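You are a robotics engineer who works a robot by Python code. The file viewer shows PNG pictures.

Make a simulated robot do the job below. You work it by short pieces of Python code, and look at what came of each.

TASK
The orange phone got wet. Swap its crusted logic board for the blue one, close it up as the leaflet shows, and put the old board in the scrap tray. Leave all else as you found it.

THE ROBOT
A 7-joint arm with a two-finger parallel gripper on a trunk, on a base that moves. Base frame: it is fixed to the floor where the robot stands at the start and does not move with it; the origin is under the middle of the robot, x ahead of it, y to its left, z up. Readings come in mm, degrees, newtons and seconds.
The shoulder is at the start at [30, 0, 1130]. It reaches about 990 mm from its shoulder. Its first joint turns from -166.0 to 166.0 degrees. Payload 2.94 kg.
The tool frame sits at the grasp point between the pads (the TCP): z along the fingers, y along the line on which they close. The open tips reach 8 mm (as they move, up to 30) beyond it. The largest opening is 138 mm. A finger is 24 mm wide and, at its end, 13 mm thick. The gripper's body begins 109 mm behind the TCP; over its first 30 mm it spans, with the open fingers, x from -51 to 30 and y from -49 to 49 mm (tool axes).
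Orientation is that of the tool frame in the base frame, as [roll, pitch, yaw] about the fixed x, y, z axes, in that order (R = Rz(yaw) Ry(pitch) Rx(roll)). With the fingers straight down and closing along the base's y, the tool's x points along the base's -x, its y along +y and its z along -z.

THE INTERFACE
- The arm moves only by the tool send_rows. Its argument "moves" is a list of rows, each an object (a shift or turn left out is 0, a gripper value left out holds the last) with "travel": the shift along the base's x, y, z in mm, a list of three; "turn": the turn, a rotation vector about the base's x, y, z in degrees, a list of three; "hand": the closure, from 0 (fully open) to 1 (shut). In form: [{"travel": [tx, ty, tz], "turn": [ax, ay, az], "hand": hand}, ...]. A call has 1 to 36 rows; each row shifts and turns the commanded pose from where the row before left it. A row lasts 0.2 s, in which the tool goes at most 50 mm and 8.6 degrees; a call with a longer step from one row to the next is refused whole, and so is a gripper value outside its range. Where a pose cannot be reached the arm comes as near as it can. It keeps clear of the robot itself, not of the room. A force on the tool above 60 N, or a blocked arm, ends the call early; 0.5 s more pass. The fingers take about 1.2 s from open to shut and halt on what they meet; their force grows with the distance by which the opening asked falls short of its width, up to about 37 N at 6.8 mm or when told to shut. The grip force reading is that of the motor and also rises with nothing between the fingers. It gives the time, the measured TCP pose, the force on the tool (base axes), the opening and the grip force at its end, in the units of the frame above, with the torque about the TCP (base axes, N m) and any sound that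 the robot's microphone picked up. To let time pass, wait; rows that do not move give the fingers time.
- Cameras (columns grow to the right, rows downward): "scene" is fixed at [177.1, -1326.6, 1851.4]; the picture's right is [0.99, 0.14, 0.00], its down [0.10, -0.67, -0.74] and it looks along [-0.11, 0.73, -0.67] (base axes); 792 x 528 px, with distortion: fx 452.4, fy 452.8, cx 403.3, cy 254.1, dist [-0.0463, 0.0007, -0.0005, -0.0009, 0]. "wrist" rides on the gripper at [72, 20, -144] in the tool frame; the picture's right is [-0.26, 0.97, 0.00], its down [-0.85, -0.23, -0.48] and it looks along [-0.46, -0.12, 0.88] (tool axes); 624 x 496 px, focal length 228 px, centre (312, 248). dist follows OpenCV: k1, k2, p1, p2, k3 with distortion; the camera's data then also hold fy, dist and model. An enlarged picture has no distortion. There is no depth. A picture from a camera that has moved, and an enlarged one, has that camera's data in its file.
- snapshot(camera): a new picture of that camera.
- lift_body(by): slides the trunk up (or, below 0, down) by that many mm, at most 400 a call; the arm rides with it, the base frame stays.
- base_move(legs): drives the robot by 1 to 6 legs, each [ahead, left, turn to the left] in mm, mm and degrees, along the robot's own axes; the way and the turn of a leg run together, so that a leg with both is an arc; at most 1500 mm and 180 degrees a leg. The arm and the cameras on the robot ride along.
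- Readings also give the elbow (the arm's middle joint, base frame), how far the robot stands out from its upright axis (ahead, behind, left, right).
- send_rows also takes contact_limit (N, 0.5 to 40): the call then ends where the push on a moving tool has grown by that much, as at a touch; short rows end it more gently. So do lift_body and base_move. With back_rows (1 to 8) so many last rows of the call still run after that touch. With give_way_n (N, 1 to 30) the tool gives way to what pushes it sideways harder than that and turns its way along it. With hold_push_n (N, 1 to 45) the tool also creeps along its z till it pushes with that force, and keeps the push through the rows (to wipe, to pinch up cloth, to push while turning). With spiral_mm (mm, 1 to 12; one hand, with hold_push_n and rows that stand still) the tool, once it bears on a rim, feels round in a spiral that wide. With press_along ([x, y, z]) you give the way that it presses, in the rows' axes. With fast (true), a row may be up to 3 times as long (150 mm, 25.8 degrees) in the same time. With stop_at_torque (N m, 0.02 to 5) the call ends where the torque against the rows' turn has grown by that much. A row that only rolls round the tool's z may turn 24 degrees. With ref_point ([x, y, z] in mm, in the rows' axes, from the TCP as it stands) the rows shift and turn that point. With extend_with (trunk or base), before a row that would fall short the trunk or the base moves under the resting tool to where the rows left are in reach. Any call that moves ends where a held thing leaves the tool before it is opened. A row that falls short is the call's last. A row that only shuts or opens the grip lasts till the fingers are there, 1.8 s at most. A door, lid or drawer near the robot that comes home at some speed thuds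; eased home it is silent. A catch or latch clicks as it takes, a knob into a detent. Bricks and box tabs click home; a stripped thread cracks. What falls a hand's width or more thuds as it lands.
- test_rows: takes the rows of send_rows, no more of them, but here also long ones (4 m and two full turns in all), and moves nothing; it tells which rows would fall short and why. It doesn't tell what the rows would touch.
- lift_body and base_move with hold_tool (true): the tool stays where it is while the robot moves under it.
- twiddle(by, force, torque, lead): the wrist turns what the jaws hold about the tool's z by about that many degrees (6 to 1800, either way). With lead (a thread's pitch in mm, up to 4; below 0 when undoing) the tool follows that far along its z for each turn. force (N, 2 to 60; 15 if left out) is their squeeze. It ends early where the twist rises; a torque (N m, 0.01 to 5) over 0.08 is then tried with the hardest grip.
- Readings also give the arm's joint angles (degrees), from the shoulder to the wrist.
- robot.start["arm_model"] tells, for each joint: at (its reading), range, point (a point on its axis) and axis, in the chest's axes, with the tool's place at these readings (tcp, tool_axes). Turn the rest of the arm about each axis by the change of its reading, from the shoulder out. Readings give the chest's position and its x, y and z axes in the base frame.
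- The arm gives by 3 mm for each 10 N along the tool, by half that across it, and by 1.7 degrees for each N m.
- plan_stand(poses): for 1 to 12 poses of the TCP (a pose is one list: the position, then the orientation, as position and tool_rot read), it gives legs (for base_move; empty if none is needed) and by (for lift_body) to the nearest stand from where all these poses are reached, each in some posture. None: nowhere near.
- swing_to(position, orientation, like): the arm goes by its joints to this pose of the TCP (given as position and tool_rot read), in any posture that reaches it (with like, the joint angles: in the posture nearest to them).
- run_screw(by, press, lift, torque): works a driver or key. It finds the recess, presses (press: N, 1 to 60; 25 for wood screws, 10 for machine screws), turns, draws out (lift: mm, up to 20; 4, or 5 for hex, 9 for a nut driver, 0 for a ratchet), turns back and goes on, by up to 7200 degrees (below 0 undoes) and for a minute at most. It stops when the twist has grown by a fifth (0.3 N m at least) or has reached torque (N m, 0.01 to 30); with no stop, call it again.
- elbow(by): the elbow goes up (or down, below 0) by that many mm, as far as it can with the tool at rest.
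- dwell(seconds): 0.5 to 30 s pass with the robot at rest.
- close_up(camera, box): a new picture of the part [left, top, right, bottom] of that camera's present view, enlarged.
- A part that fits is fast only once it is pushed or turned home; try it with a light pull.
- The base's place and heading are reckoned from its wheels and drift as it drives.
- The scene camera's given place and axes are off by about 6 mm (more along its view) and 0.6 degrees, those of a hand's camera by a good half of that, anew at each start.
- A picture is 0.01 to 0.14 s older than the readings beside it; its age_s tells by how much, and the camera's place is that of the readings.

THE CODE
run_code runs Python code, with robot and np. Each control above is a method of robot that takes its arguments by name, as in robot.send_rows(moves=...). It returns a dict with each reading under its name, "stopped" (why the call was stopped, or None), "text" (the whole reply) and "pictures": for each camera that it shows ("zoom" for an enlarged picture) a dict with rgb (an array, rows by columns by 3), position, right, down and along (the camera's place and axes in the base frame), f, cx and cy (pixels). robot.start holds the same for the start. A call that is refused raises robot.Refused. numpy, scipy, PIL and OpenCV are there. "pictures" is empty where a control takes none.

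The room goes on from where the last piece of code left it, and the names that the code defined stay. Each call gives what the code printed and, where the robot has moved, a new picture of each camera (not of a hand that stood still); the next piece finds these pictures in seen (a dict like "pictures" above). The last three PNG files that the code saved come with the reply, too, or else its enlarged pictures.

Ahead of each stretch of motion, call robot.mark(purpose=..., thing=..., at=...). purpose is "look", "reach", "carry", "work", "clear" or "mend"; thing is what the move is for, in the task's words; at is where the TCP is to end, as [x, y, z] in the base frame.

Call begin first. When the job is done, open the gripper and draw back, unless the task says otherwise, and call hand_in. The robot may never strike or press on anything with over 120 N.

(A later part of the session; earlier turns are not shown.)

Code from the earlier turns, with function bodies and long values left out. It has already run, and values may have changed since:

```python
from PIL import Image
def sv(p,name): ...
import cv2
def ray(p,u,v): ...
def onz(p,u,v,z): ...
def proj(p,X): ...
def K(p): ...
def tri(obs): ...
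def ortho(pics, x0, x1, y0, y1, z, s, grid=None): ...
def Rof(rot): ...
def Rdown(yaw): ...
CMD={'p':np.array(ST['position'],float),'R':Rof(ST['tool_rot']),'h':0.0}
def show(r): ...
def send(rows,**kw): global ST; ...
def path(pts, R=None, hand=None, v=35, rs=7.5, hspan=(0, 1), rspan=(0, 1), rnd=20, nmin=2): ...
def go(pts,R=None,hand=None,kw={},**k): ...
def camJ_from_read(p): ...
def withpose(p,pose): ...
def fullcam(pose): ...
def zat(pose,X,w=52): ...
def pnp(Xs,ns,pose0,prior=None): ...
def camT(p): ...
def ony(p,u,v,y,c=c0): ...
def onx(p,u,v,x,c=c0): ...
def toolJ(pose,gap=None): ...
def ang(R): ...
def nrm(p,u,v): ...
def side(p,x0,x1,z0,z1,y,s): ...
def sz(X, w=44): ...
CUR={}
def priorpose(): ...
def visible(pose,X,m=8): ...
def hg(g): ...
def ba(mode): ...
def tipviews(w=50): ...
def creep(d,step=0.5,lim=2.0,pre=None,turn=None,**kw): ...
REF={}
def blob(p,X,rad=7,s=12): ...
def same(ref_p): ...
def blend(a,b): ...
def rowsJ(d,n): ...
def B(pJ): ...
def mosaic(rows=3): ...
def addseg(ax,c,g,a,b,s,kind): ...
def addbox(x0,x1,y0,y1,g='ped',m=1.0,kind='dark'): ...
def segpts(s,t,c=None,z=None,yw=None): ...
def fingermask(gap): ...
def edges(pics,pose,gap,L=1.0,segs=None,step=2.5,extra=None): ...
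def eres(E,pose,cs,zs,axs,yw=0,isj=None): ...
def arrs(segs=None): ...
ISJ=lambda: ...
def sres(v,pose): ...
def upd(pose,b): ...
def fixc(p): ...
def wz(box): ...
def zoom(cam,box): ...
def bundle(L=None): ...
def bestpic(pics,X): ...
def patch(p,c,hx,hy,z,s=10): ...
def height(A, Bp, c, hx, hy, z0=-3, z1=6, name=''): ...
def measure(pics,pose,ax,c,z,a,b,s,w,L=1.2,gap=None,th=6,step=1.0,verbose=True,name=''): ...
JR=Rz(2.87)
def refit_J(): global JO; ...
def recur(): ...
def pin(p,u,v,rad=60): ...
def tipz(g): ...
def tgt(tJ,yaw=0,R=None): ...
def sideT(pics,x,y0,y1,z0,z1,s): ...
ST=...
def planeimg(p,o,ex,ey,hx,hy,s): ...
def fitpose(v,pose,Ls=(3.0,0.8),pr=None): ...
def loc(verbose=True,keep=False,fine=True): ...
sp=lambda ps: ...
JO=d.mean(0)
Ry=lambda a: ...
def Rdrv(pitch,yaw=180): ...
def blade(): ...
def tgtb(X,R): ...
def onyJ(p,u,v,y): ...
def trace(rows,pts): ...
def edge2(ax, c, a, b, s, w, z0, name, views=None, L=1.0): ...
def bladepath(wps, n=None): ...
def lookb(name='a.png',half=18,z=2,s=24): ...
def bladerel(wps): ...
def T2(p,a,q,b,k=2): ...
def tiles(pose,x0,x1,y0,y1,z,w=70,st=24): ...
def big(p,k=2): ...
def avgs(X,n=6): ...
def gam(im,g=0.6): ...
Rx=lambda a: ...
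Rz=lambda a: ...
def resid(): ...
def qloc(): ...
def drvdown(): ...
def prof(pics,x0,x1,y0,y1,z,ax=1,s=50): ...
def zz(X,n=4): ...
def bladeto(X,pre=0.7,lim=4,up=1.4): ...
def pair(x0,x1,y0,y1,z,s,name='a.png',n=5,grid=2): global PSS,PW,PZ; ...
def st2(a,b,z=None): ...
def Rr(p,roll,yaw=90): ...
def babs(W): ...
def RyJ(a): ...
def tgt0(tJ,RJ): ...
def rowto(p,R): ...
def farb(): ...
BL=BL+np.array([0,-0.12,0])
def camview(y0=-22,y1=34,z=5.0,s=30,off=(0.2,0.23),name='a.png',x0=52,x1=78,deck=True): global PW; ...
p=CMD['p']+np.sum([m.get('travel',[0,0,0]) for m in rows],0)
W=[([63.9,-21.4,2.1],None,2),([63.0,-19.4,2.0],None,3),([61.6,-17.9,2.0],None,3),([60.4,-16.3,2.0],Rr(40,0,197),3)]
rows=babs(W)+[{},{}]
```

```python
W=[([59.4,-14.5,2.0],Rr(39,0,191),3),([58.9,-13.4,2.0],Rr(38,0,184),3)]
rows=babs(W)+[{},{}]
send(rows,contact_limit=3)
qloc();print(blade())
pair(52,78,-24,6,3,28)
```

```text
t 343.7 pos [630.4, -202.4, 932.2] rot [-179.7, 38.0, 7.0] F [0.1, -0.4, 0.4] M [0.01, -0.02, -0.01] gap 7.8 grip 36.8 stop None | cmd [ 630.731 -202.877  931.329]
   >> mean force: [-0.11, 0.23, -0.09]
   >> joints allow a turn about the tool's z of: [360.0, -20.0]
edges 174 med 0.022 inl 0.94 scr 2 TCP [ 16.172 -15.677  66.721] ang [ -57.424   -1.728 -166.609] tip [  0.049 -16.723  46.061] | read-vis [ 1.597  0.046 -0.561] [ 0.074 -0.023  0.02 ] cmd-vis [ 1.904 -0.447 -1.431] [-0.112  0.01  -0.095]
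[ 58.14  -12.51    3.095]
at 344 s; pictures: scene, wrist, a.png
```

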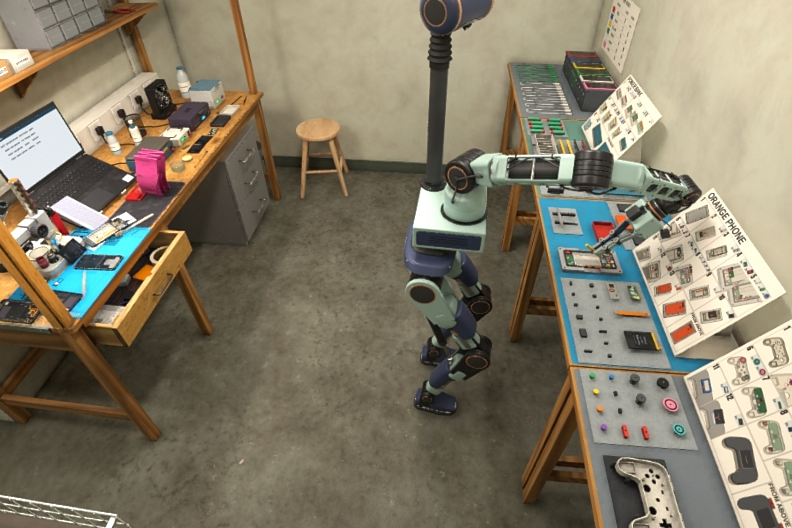

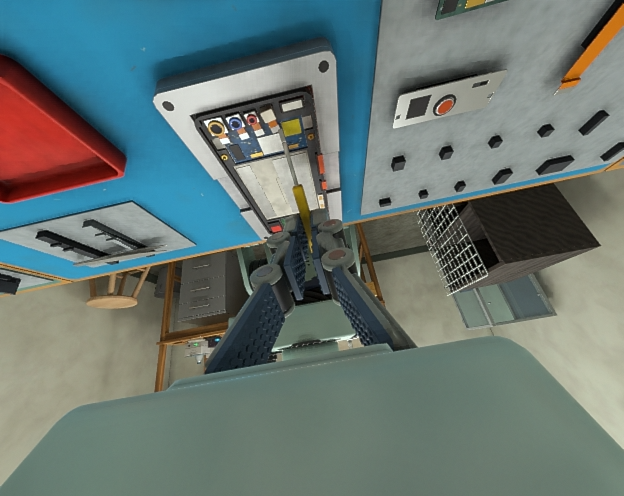

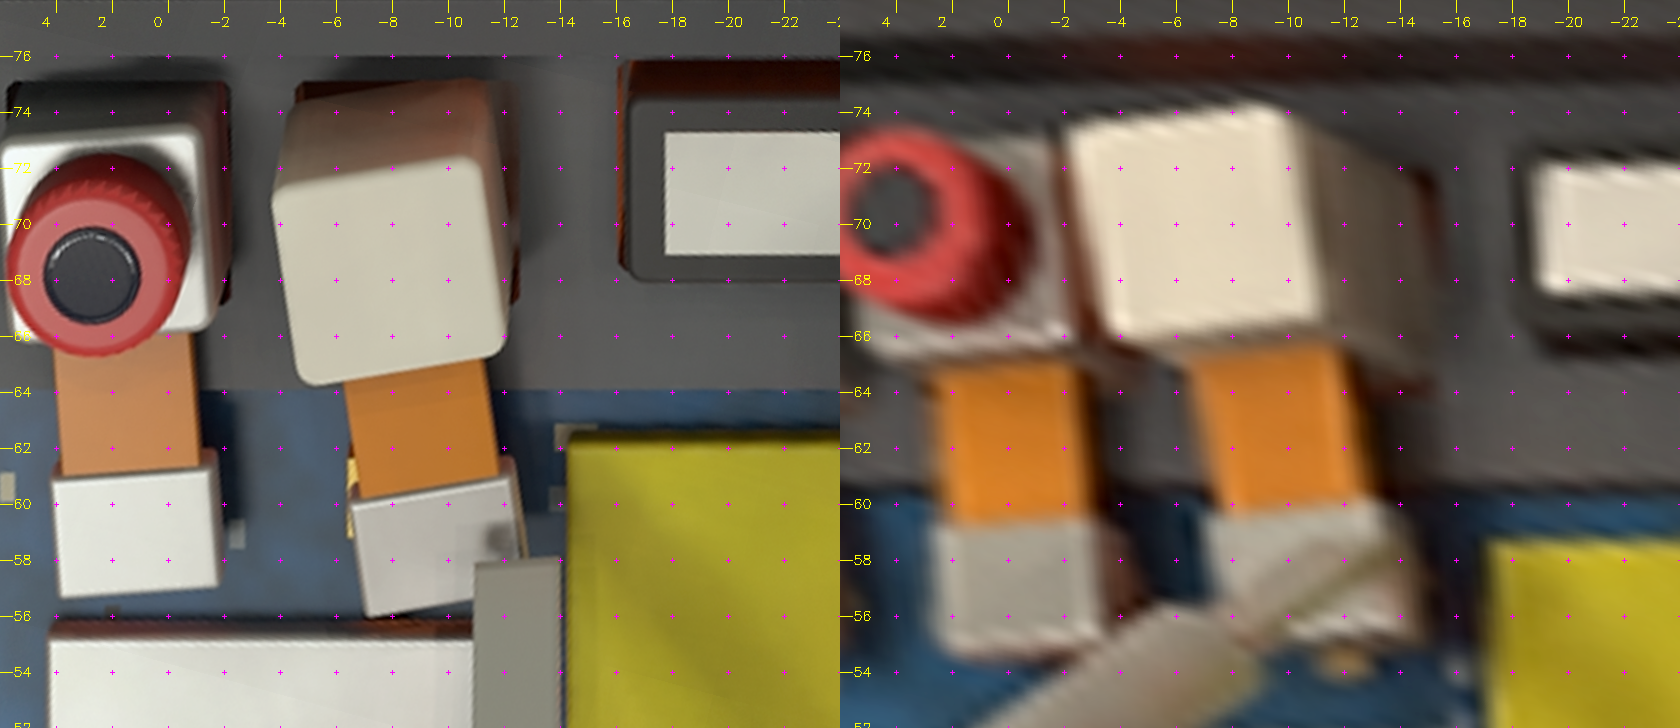

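```python
W=[([59.0,-15.2,2.9],None,2),([59.3,-15.0,1.1],None,2),([59.2,-13.3,1.1],None,4)]
rows=babs(W)+[{},{}]
send(rows,contact_limit=3)
qloc();print(blade())
pair(52,78,-24,6,3,28)
```

```text
t 345.9 pos [631.8, -204.0, 929.4] rot [-179.7, 38.0, 7.0] F [1.0, -0.1, -0.2] M [-0.03, 0.01, 0.01] gap 7.8 grip 36.5 stop None | cmd [ 631.83  -203.613  929.334]
   >> mean force: [-0.23, -0.08, -0.19]
   >> joints allow a turn about the tool's z of: [360.0, -20.0]
edges 174 med 0.018 inl 0.94 scr 2 TCP [ 17.761 -17.52   63.946] ang [ -57.383   -1.752 -166.574] tip [  1.644 -18.58   43.282] | read-vis [ 1.327  0.221 -0.586] [ 0.073 -0.005 -0.029] cmd-vis [ 1.376  0.606 -0.652] [-0.113  0.028 -0.144]
[ 59.745 -14.317   0.334]
at 346 s; pictures: scene, wrist, a.png
```

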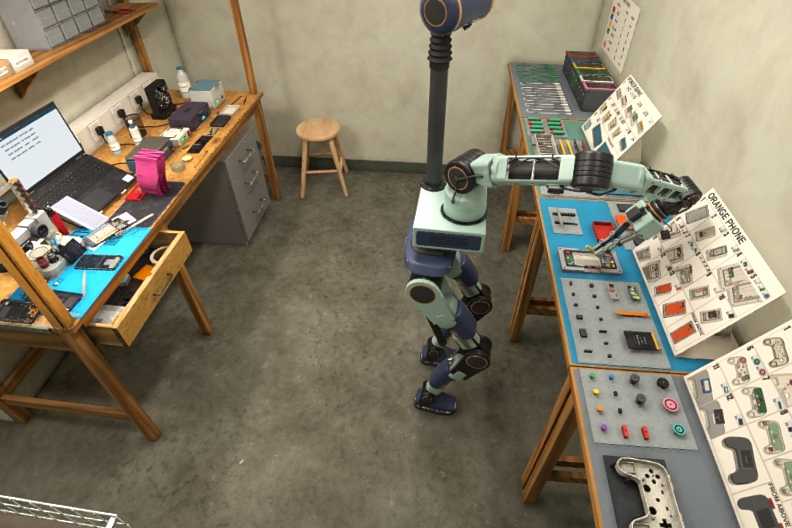

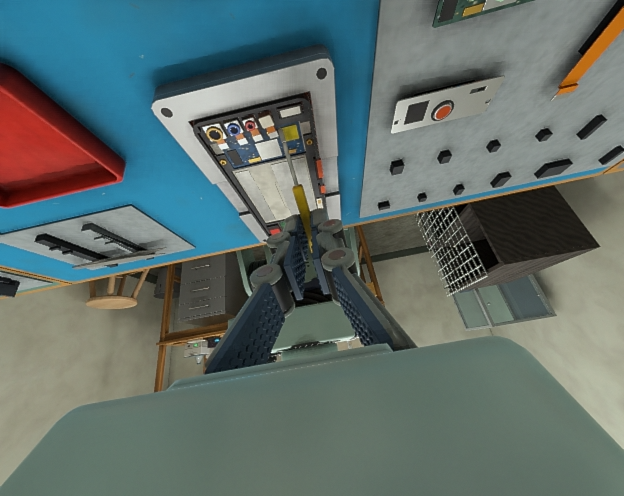

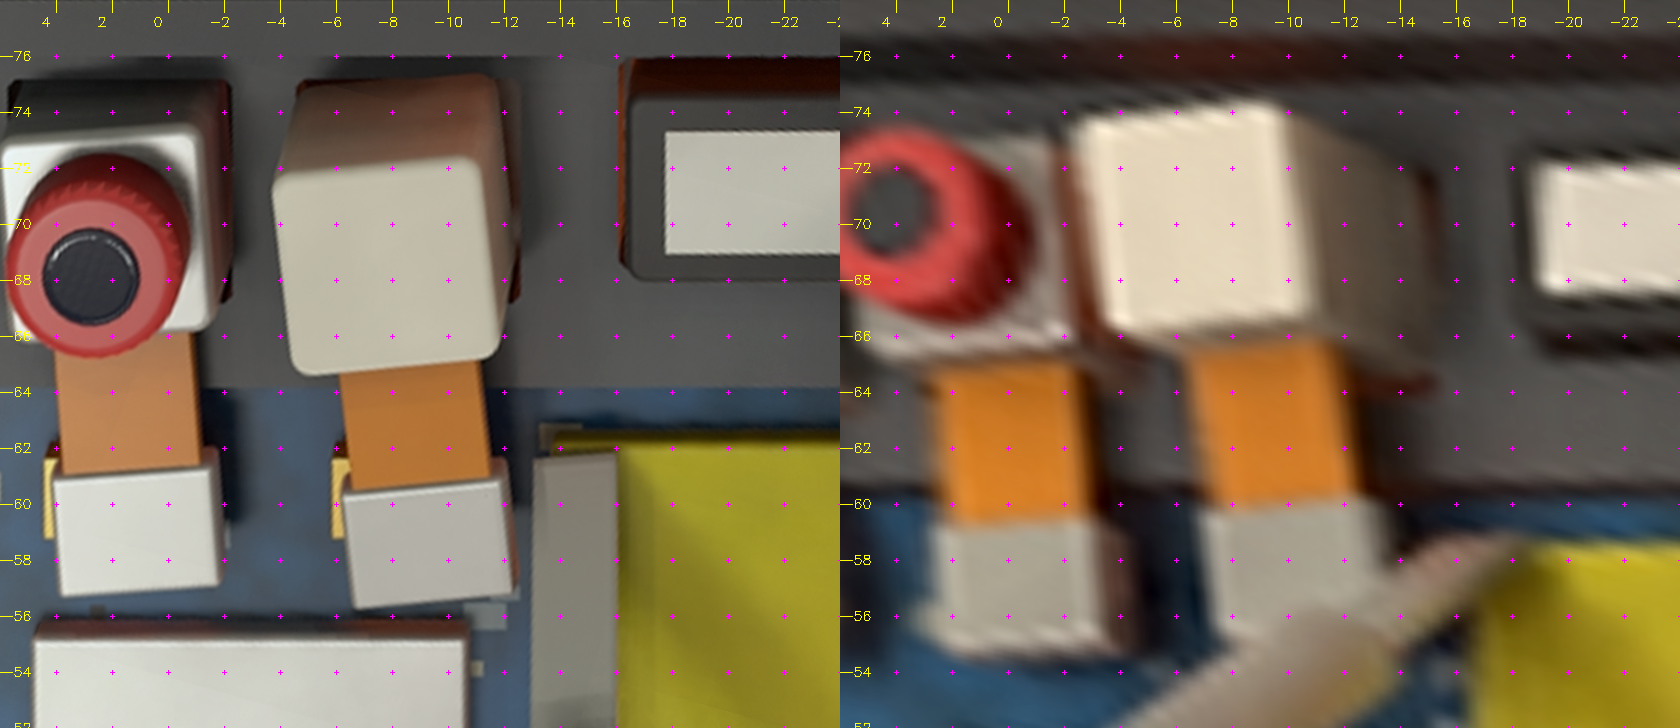

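```python
W=[([59.8,-14.2,4.2],None,2),([63.5,-11,6.6],Rr(35,0,182),2),([67.9,-8.4,6.0],Rr(32,0,180),3)]
rows=babs(W)+rowsJ([0,0,-6.6],10)+[{},{}]
p=CMD['p']+np.sum([m.get('travel',[0,0,0]) for m in rows],0)
robot.mark(purpose='work',thing='white camera',at=(p+[0,0,3]).tolist())
send(rows,contact_limit=8)
CMD['R']=Rof(ST['tool_rot'])
qloc();print(blade())
pair(50,78,-24,34,2,15.5)
```

```text
t 350.0 pos [632.9, -194.6, 926.5] rot [179.9, 31.6, 2.6] F [-0.1, -0.2, 0.7] M [-0.01, -0.1, -0.01] gap 7.8 grip 36.7 stop stopped in row 18: the force on the tool changed by as much as was asked; the commanded pose now lies on the row's line, as far along as the tool got | cmd [ 632.9 -194.6  926.5]
   >> joints allow a turn about the tool's z of: [360.0, -30.0]
   >> heard: snap
   >> stopped in row 18: the force on the tool changed by as much as was asked; the commanded pose now lies on the row's line, as far along as the tool got
edges 163 med 0.023 inl 0.96 scr 3 TCP [19.045 -8.043 61.679] ang [ 48.849   0.119 173.086] tip [ 5.333 -8.058 39.322] | read-vis [ 1.612  0.078 -1.22 ] [ 0.03   0.079 -0.092] cmd-vis [ 1.612  0.078 -1.22 ] [ 0.03   0.079 -0.092]
[68.071 -8.164  3.234]
at 350 s; pictures: scene, wrist, a.png
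```

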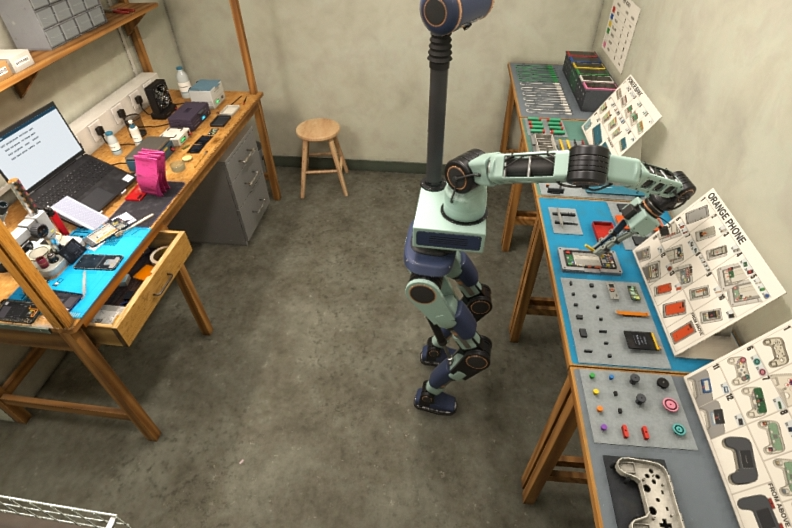

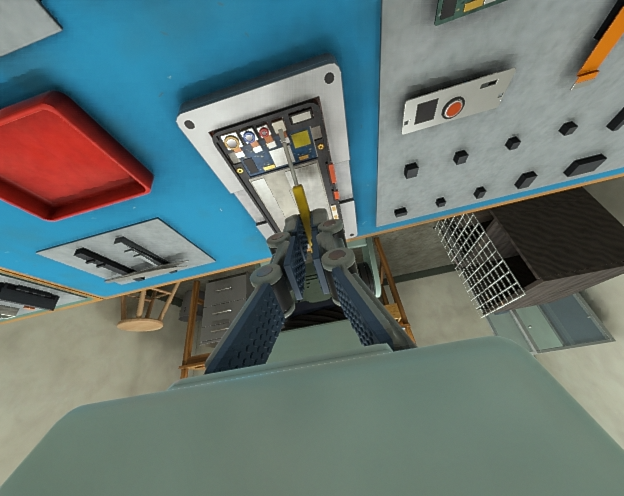

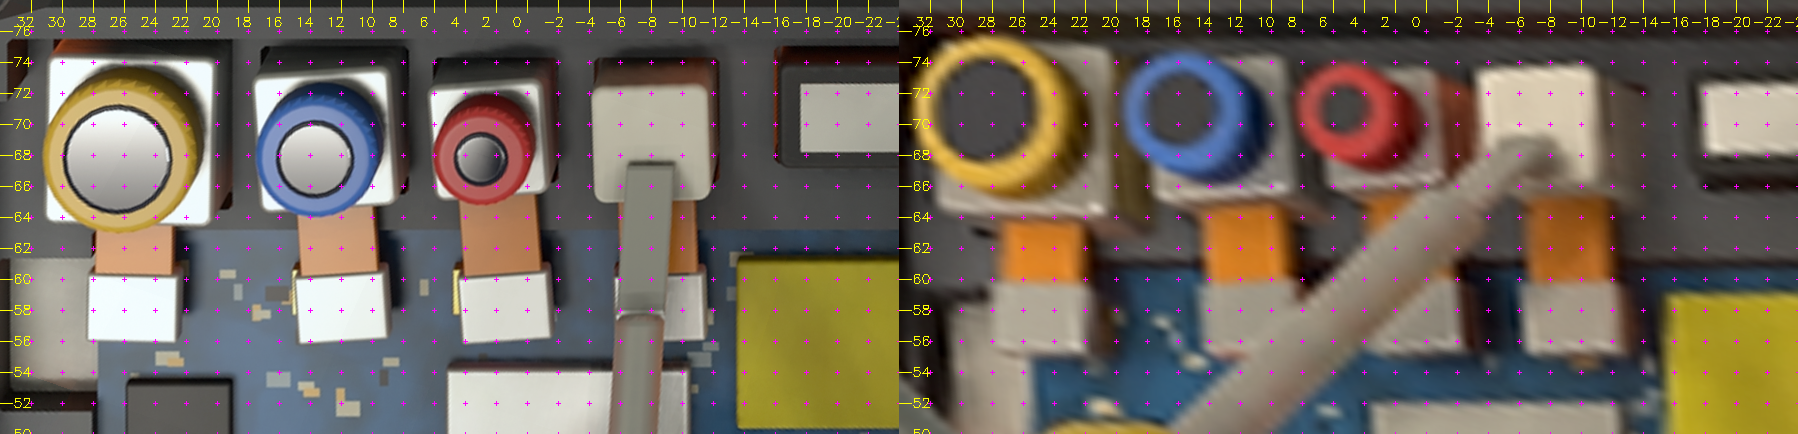

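```python
print({k:v for k,v in REF['driver'].items() if k!='pic'})
Rk=Rdown(90)
p,R=tgt0(np.array([-19.6,141.9,9.0])-Rk@BL,Rk)
rows=path([CMD['p']+JR@np.array([-6,8,22]),p+JR@np.array([0,-10,34]),p],R,v=40,rs=8,rnd=40,rspan=(0.06,0.88))+[{},{}]
T=trace(rows,[BL,BL-[118,0,0]]);print(np.round(T[::2],0))
print(robot.test_rows(moves=rows)['text'][:200],len(rows))
robot.mark(purpose='carry',thing='flat driver',at=(p-[0,0,9]).tolist())
send(rows)
qloc();print(blade())
pair(-44,4,136,268,2,6.8,grid=4)
```

```text
{'t': array([-19.469, 216.872,  22.158]), 'R': array([[-0.002, -1.   , -0.002],
       [-1.   ,  0.002, -0.001],
       [ 0.001,  0.002, -1.   ]]), 'cmd': array([580.546,  27.774, 889.632]), 'cR': array([[ 0.047, -0.999, -0.001],
       [-0.999, -0.047,  0.001],
       [-0.001,  0.001, -1.   ]]), 'pos': [581.8, 28.2, 889.0], 'BL': array([74.943, -0.09 , 22.259])}
[[ 69.  -8.   3. -31.  -7.  65.]
 [ 67.  -6.  14. -34.  -1.  75.]
 [ 63.   2.  26. -38.  22.  82.]
 [ 58.  16.  27. -40.  59.  76.]
 [ 48.  34.  30. -40. 101.  69.]
 [ 34.  54.  33. -37. 144.  61.]
 [ 17.  78.  37. -32. 184.  54.]
 [ -1. 104.  39. -26. 219.  48.]
 [-15. 128.  37. -23. 245.  39.]
 [-20. 137.  20. -20. 255.  21.]
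 [-20. 140.   9. -20. 258.  10.]
 [-20. 141.   8. -20. 259.   8.]]
every row is in reach 24
t 354.9 pos [581.6, 24.8, 898.6] rot [-179.9, 0.2, -87.0] F [0.6, 0.3, -0.4] M [0.0, 0.03, -0.01] gap 7.8 grip 37.3 stop None | cmd [581.124  24.095 898.231]
   >> mean force: [-0.02, 0.05, -0.03]
   >> joints allow a turn about the tool's z of: [290.0, -160.0]
edges 70 med 0.014 inl 0.66 scr 0 TCP [-20.144 213.87   32.555] ang [ 0.142 -0.144 90.087] tip [-20.144 213.953   6.328] | read-vis [ 0.551 -0.142  0.004] [ 0.018 -0.099  0.043] cmd-vis [ 0.041 -0.822 -0.364] [-0.132  0.052 -0.257]
edges 70 med 0.015 inl 0.66 scr 0 TCP [-20.149 213.879  32.563] ang [ 0.136 -0.147 90.088] tip [-20.146 213.961   6.336] | read-vis [ 0.556 -0.151 -0.003] [ 0.02  -0.093  0.042] cmd-vis [ 0.045 -0.831 -0.372] [-0.13   0.057 -0.258]
edges 70 med 0.014 inl 0.66 scr 0 TCP [-20.146 213.872  32.557] ang [ 0.14  -0.145 90.087] tip [-20.144 213.955   6.33 ] | read-vis [ 0.553 -0.144  0.003] [ 0.019 -0.097  0.042] cmd-vis [ 0.042 -0.824 -0.366] [-0.131  0.054 -0.257]
[-19.93  141.602   8.137]
at 355 s; pictures: scene, wrist, a.png
```

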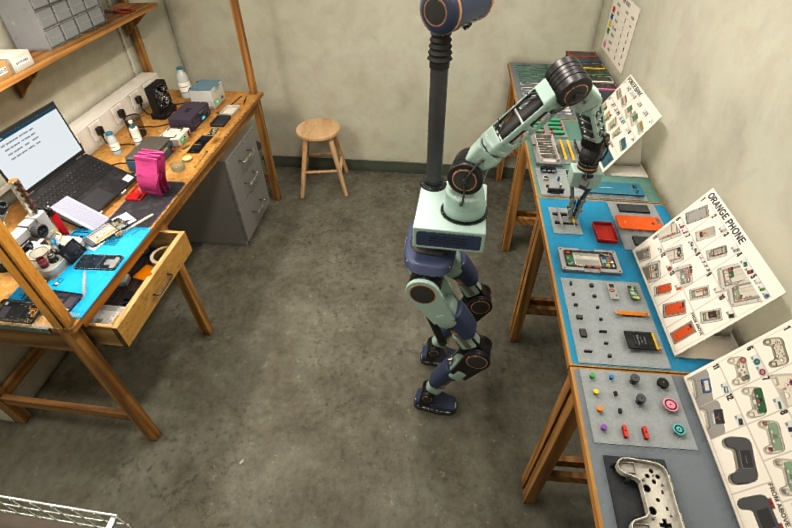

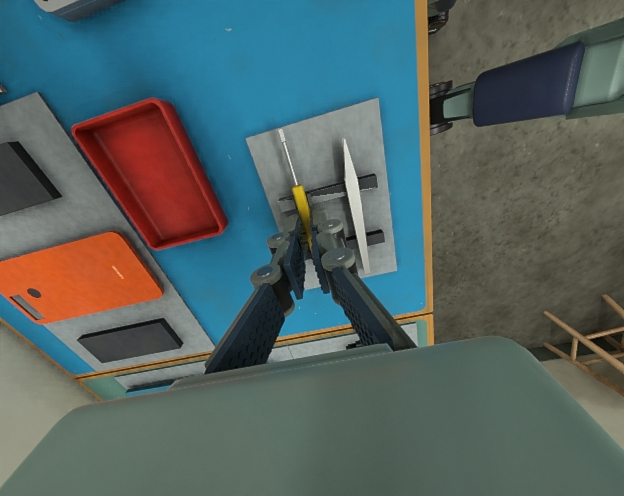

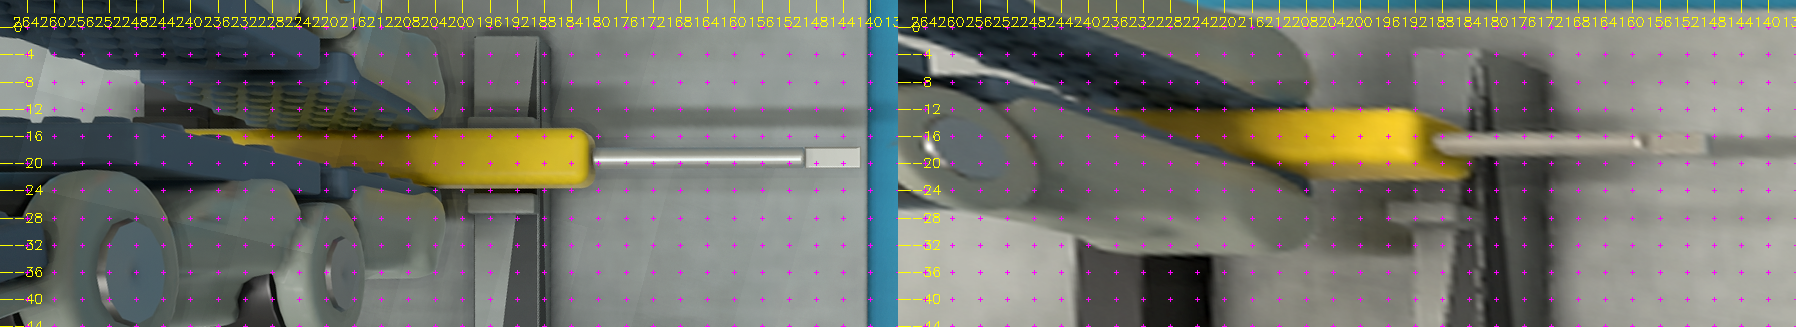

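```python
send(rowsJ([0.1,0.2,-5.5],3)+rowsJ([0,0,-3.6],6)+[{},{}],contact_limit=3)
CMD['R']=Rof(ST['tool_rot']) if ST['stopped'] else CMD['R']
print(JR.T@(np.array(ST['position'])-JO))
print(REF['flex'].keys(),{k:v for k,v in REF['flex'].items() if k not in('pics','pose','pic')})
```

```text
t 356.5 pos [581.2, 24.7, 893.1] rot [-179.9, 0.2, -87.0] F [0.2, -0.1, 0.3] M [0.0, 0.03, 0.03] gap 7.8 grip 36.8 stop stopped in row 5: the force on the tool changed by as much as was asked; the commanded pose now lies on the row's line, as far along as the tool got | cmd [581.2  24.7 893.1]
   >> joints allow a turn about the tool's z of: [290.0, -160.0]
   >> stopped in row 5: the force on the tool changed by as much as was asked; the commanded pose now lies on the row's line, as far along as the tool got
[-19.998 213.648  27.06 ]
dict_keys(['pics', 'put']) {'put': {'cmd': array([ 738.4, -396.3,  890. ]), 'cR': array([[-0.999, -0.035, -0.001],
       [-0.035,  0.999,  0.001],
       [ 0.001,  0.001, -1.   ]]), 't': array([ 116.298, -214.25 ,   25.062])}}
at 356 s; pictures: scene, wrist
```

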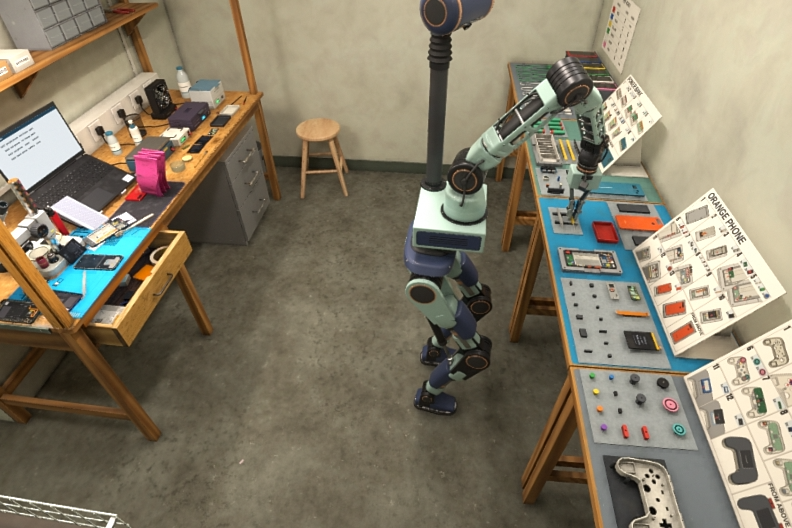

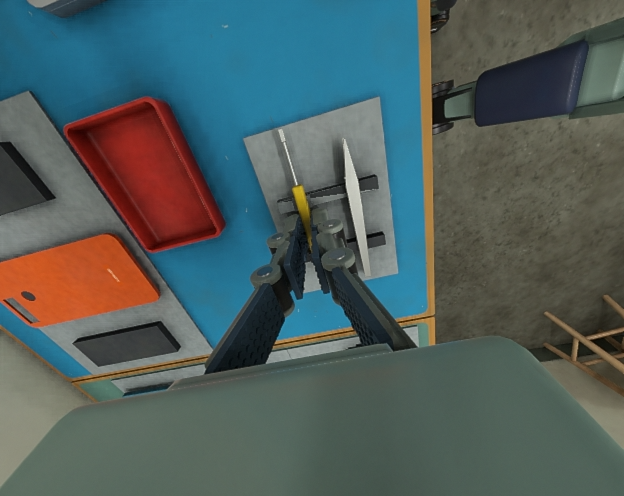

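```python
qloc();print(blade())
q=sz([-20,215,0],36);Image.fromarray(cv2.resize(q['rgb'],None,fx=2,fy=2,interpolation=cv2.INTER_CUBIC)).save('a.png')
q=zat(CUR['pose'],[-20,205,0],80);Image.fromarray(gam(cv2.resize(q['rgb'],None,fx=2,fy=2,interpolation=cv2.INTER_CUBIC),0.7)).save('b.png')
pp=REF['driver']['pic'];print(type(pp));Image.fromarray(np.asarray(pp['rgb'] if isinstance(pp,dict) else pp).astype(np.uint8)).save('c.png')
```

```text
edges 66 med 0.020 inl 0.64 scr 0 TCP [-20.667 214.253  27.602] ang [ 0.026 -0.12  90.122] tip [-20.64  214.295   1.375] | read-vis [ 0.67  -0.605 -0.542] [ 0.107 -0.04   0.008] cmd-vis [ 0.67  -0.605 -0.542] [ 0.107 -0.04   0.008]
edges 66 med 0.019 inl 0.64 scr 0 TCP [-20.664 214.249  27.61 ] ang [ 0.034 -0.126 90.119] tip [-20.637 214.295   1.382] | read-vis [ 0.667 -0.601 -0.55 ] [ 0.098 -0.041  0.011] cmd-vis [ 0.667 -0.601 -0.55 ] [ 0.098 -0.041  0.011]
edges 66 med 0.018 inl 0.64 scr 0 TCP [-20.664 214.245  27.607] ang [ 0.033 -0.125 90.12 ] tip [-20.638 214.291   1.38 ] | read-vis [ 0.667 -0.597 -0.547] [ 0.099 -0.041  0.01 ] cmd-vis [ 0.667 -0.597 -0.547] [ 0.099 -0.041  0.01 ]
[-20.384 141.94    3.289]
<class 'dict'>
at 356 s; pictures: a.png, b.png, c.png
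```

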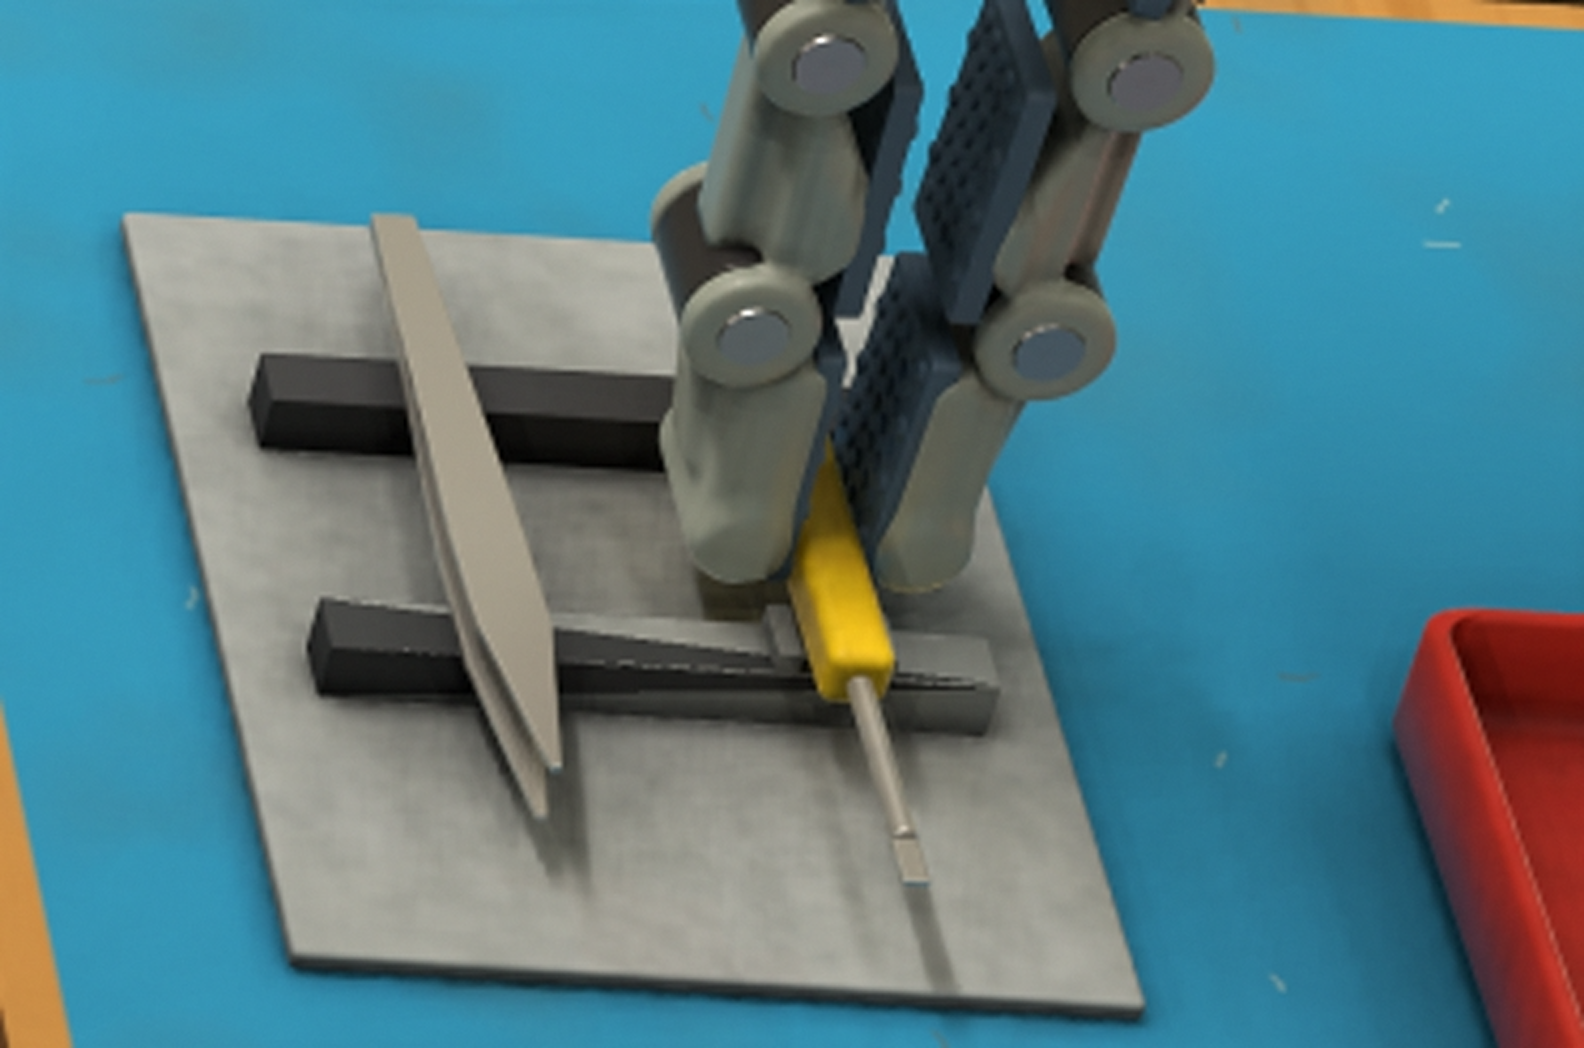

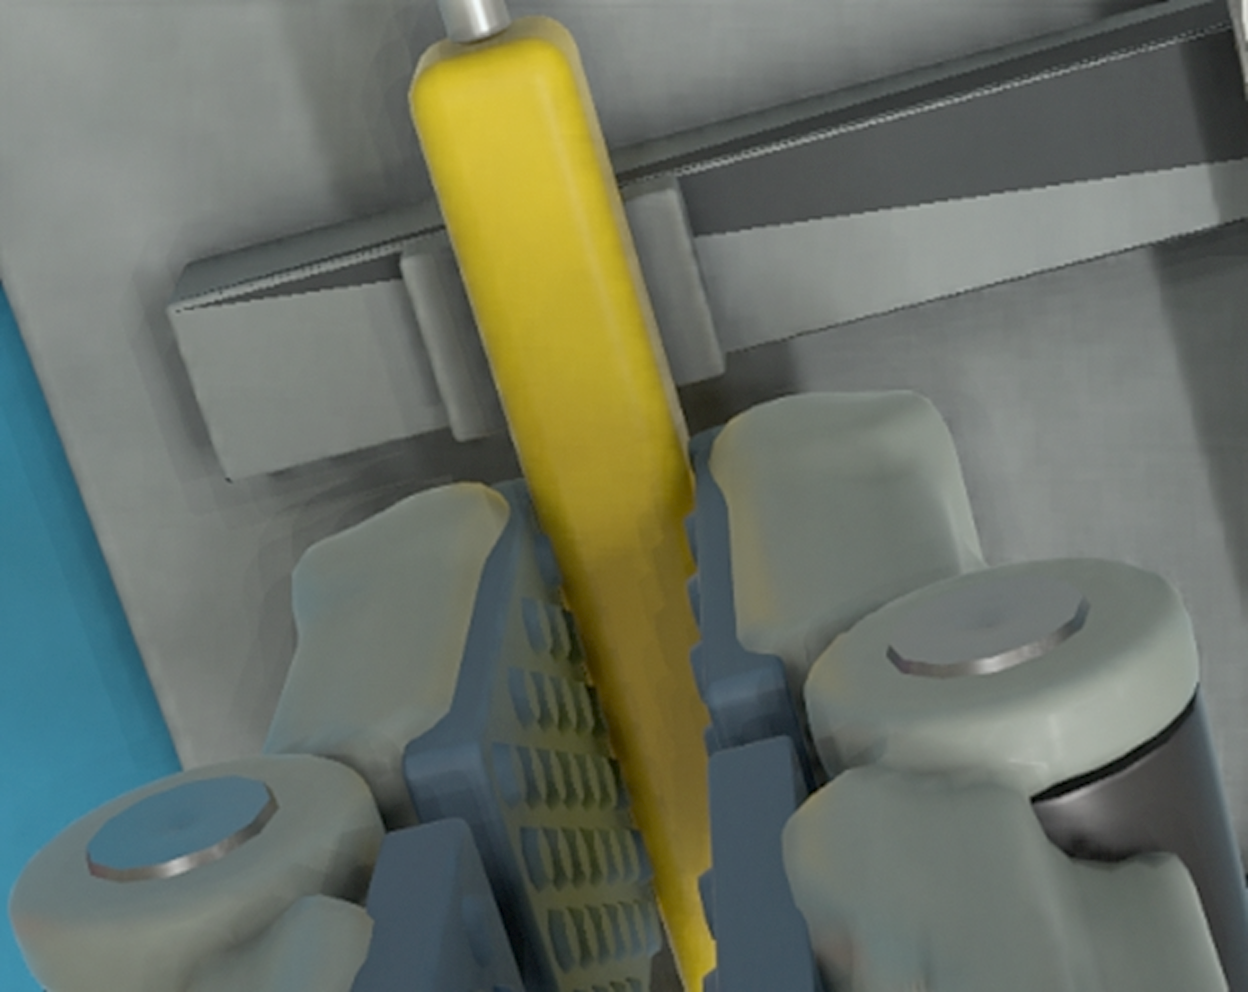

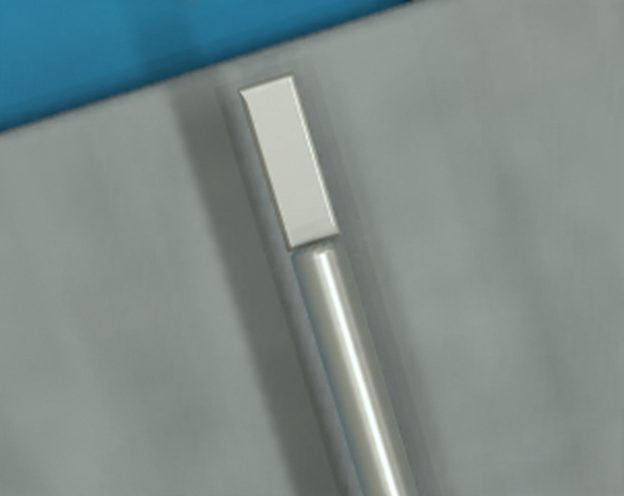

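```python
send(rowsJ([1.1,0,0.1],2)+rowsJ([0,0,-4.6],7)+[{},{}],contact_limit=3)
CMD['R']=Rof(ST['tool_rot']) if ST['stopped'] else CMD['R']
qloc();print(blade())
q=sz([-20,215,0],36);sv(q,'a.png')
```

```text
t 357.7 pos [581.8, 23.3, 893.3] rot [-179.9, 0.2, -87.0] F [0.9, 0.0, 0.3] M [0.0, 0.0, -0.01] gap 7.8 grip 37.2 stop stopped in row 3: the force on the tool changed by as much as was asked; the commanded pose now lies on the row's line, as far along as the tool got | cmd [581.8  23.3 893.3]
   >> joints allow a turn about the tool's z of: [290.0, -160.0]
   >> stopped in row 3: the force on the tool changed by as much as was asked; the commanded pose now lies on the row's line, as far along as the tool got
edges 66 med 0.013 inl 0.64 scr 0 TCP [-19.894 213.575  27.291] ang [ 0.059 -0.143 90.112] tip [-19.869 213.633   1.064] | read-vis [ 0.425 -1.355 -0.031] [ 0.072 -0.046  0.018] cmd-vis [ 0.425 -1.355 -0.031] [ 0.072 -0.046  0.018]
edges 66 med 0.015 inl 0.64 scr 0 TCP [-19.892 213.574  27.294] ang [ 0.063 -0.145 90.109] tip [-19.868 213.635   1.066] | read-vis [ 0.423 -1.354 -0.034] [ 0.067 -0.048  0.02 ] cmd-vis [ 0.423 -1.354 -0.034] [ 0.067 -0.048  0.02 ]
edges 66 med 0.014 inl 0.64 scr 0 TCP [-19.894 213.58   27.295] ang [ 0.057 -0.143 90.112] tip [-19.869 213.638   1.067] | read-vis [ 0.426 -1.36  -0.035] [ 0.073 -0.045  0.018] cmd-vis [ 0.426 -1.36  -0.035] [ 0.073 -0.045  0.018]
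[-19.626 141.286   2.943]
at 358 s; pictures: scene, wrist, a.png
```

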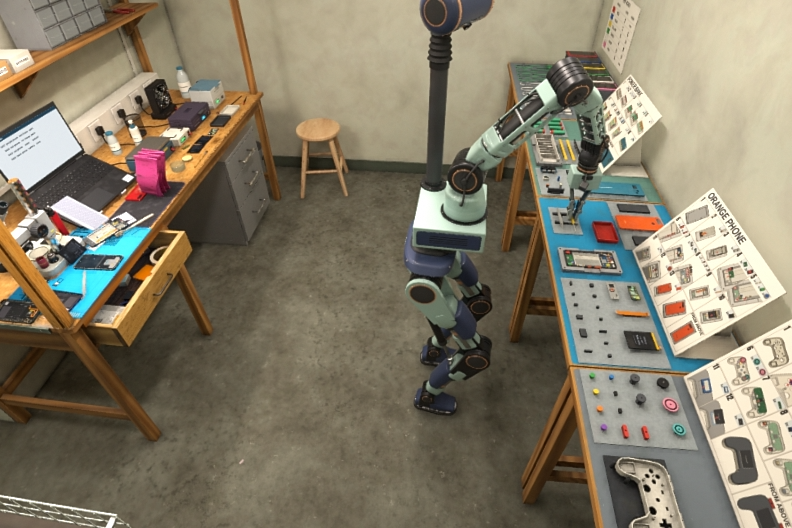

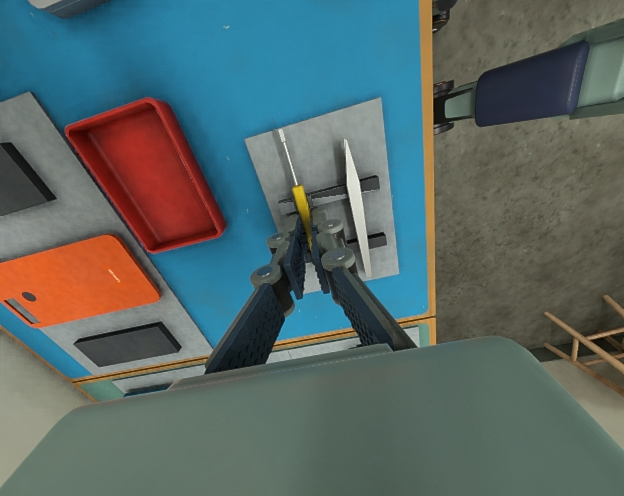

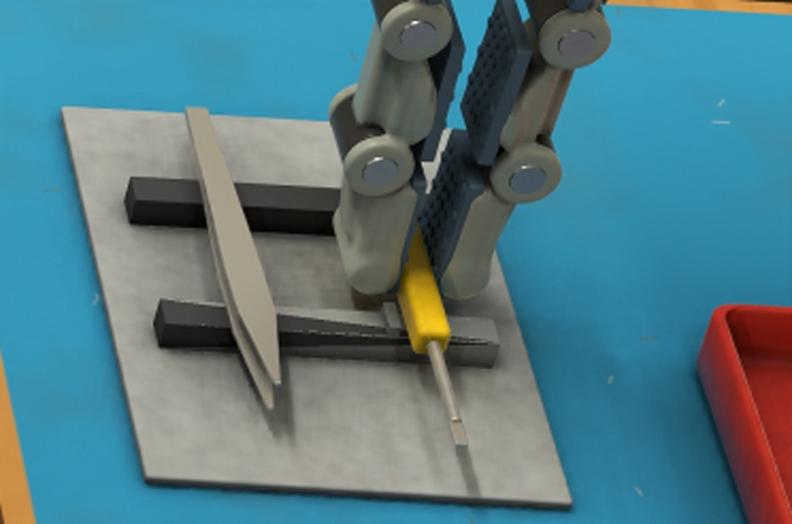

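```python
r=send(rowsJ([0,0,-1.2],2)+[{},{},{},{}],contact_limit=8)
Ms=[r['moment']];print(r['moment'],r.get('mean force'))
qloc();print(blade())
a=ortho(tiles(CUR['pose'],-34,-6,180,206,-1,w=50),-34,-6,180,206,-1,30,2);Image.fromarray(gam(a,0.8)).save('a.png');print(CUR['pose'][0])
```

```text
t 359.0 pos [582.2, 24.6, 892.7] rot [-179.9, 0.2, -87.0] F [-0.8, 0.0, -0.3] M [0.01, -0.02, 0.0] gap 7.8 grip 36.9 stop None | cmd [581.8  23.3 892.1]
   >> mean force: [-0.13, 0.06, -0.15]
   >> joints allow a turn about the tool's z of: [290.0, -160.0]
[0.01, -0.02, 0.0] [-0.13, 0.06, -0.15]
edges 65 med 0.018 inl 0.63 scr 0 TCP [-19.904 213.578  26.318] ang [ 0.065 -0.172 90.108] tip [-19.872 213.647   0.091] | read-vis [ 0.9   -0.08   0.342] [ 0.05  -0.032  0.022] cmd-vis [ 0.435 -1.358 -0.258] [ 0.05  -0.032  0.022]
edges 65 med 0.019 inl 0.63 scr 0 TCP [-19.902 213.582  26.318] ang [ 0.063 -0.169 90.107] tip [-19.872 213.65    0.091] | read-vis [ 0.899 -0.084  0.342] [ 0.052 -0.032  0.023] cmd-vis [ 0.434 -1.362 -0.258] [ 0.052 -0.032  0.023]
edges 65 med 0.018 inl 0.63 scr 0 TCP [-19.903 213.58   26.314] ang [ 0.065 -0.172 90.107] tip [-19.872 213.649   0.087] | read-vis [ 0.899 -0.082  0.345] [ 0.049 -0.032  0.023] cmd-vis [ 0.435 -1.36  -0.255] [ 0.049 -0.032  0.023]
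[-19.636 141.296   1.933]
[-40.98  144.703 170.883]
at 359 s; pictures: scene, wrist, a.png
```

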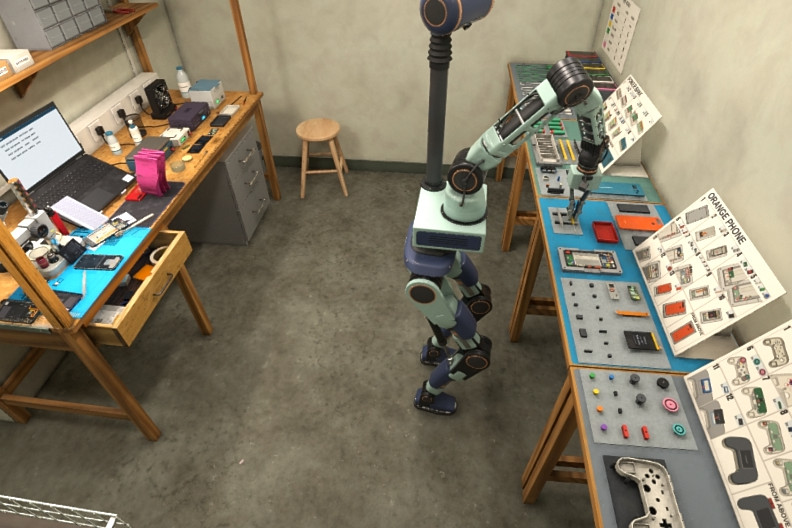

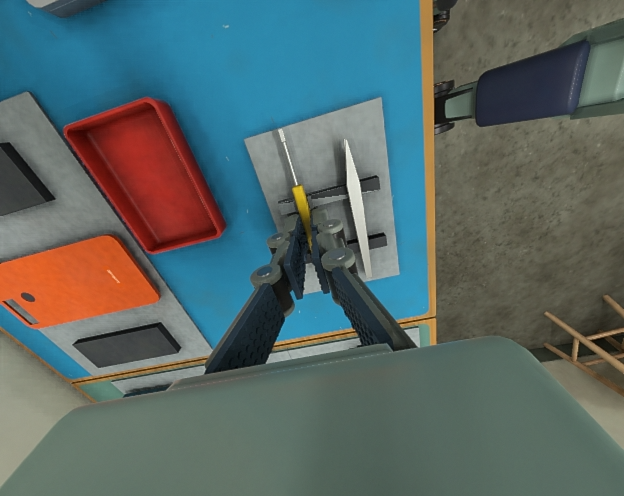

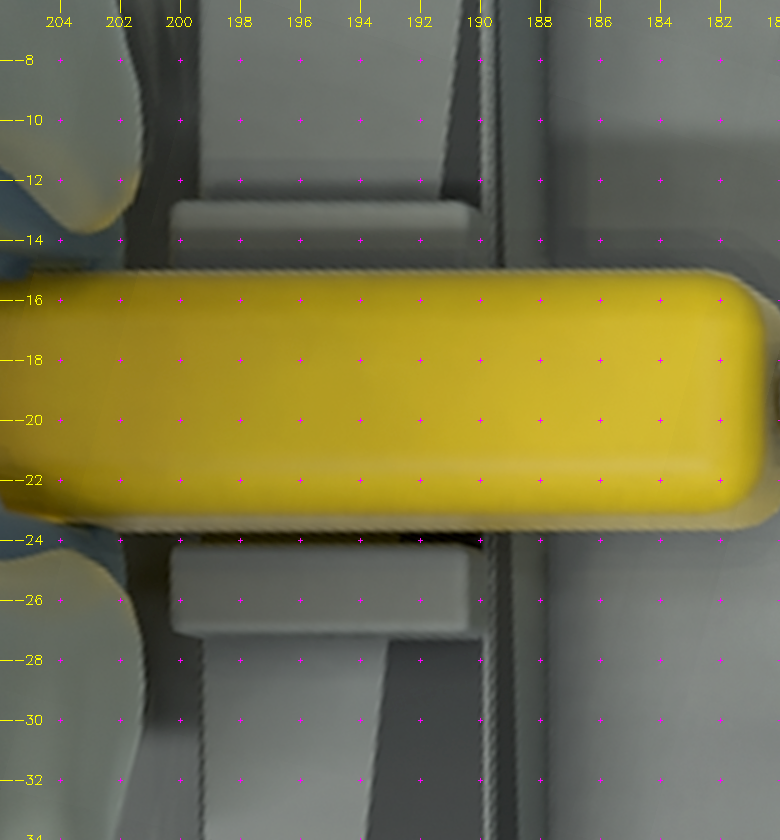

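```python
r=send(rowsJ([0,0,-2.4],4)+[{},{}],contact_limit=5)
qloc();print(blade())
```

```text
t 360.4 pos [582.4, 24.0, 889.7] rot [180.0, 0.1, -87.1] F [0.3, -0.8, 1.2] M [-0.04, 0.0, -0.01] gap 7.8 grip 36.7 stop None | cmd [581.8  23.3 889.7]
   >> mean force: [-1.03, 0.23, 0.72]
   >> joints allow a turn about the tool's z of: [290.0, -160.0]
edges 65 med 0.017 inl 0.63 scr 0 TCP [-19.741 213.662  24.622] ang [ 0.088 -0.014 90.029] tip [-19.762 213.692  -1.605] | read-vis [ 0.906 -0.774 -0.963] [ 0.035 -0.047  0.001] cmd-vis [ 0.272 -1.443 -0.963] [ 0.136 -0.147  0.1  ]
edges 65 med 0.019 inl 0.63 scr 0 TCP [-19.743 213.665  24.613] ang [ 0.079 -0.005 90.033] tip [-19.765 213.689  -1.614] | read-vis [ 0.909 -0.776 -0.954] [ 0.047 -0.047 -0.003] cmd-vis [ 0.275 -1.445 -0.954] [ 0.147 -0.147  0.096]
edges 65 med 0.016 inl 0.63 scr 0 TCP [-19.74  213.661  24.619] ang [ 0.089 -0.015 90.028] tip [-19.762 213.691  -1.608] | read-vis [ 0.906 -0.772 -0.96 ] [ 0.034 -0.047  0.002] cmd-vis [ 0.272 -1.441 -0.96 ] [ 0.134 -0.147  0.101]
[-19.621 141.341   0.345]
at 360 s; pictures: scene, wrist, 2613_zoom.png, 2614_zoom.png, 2615_zoom.png
```

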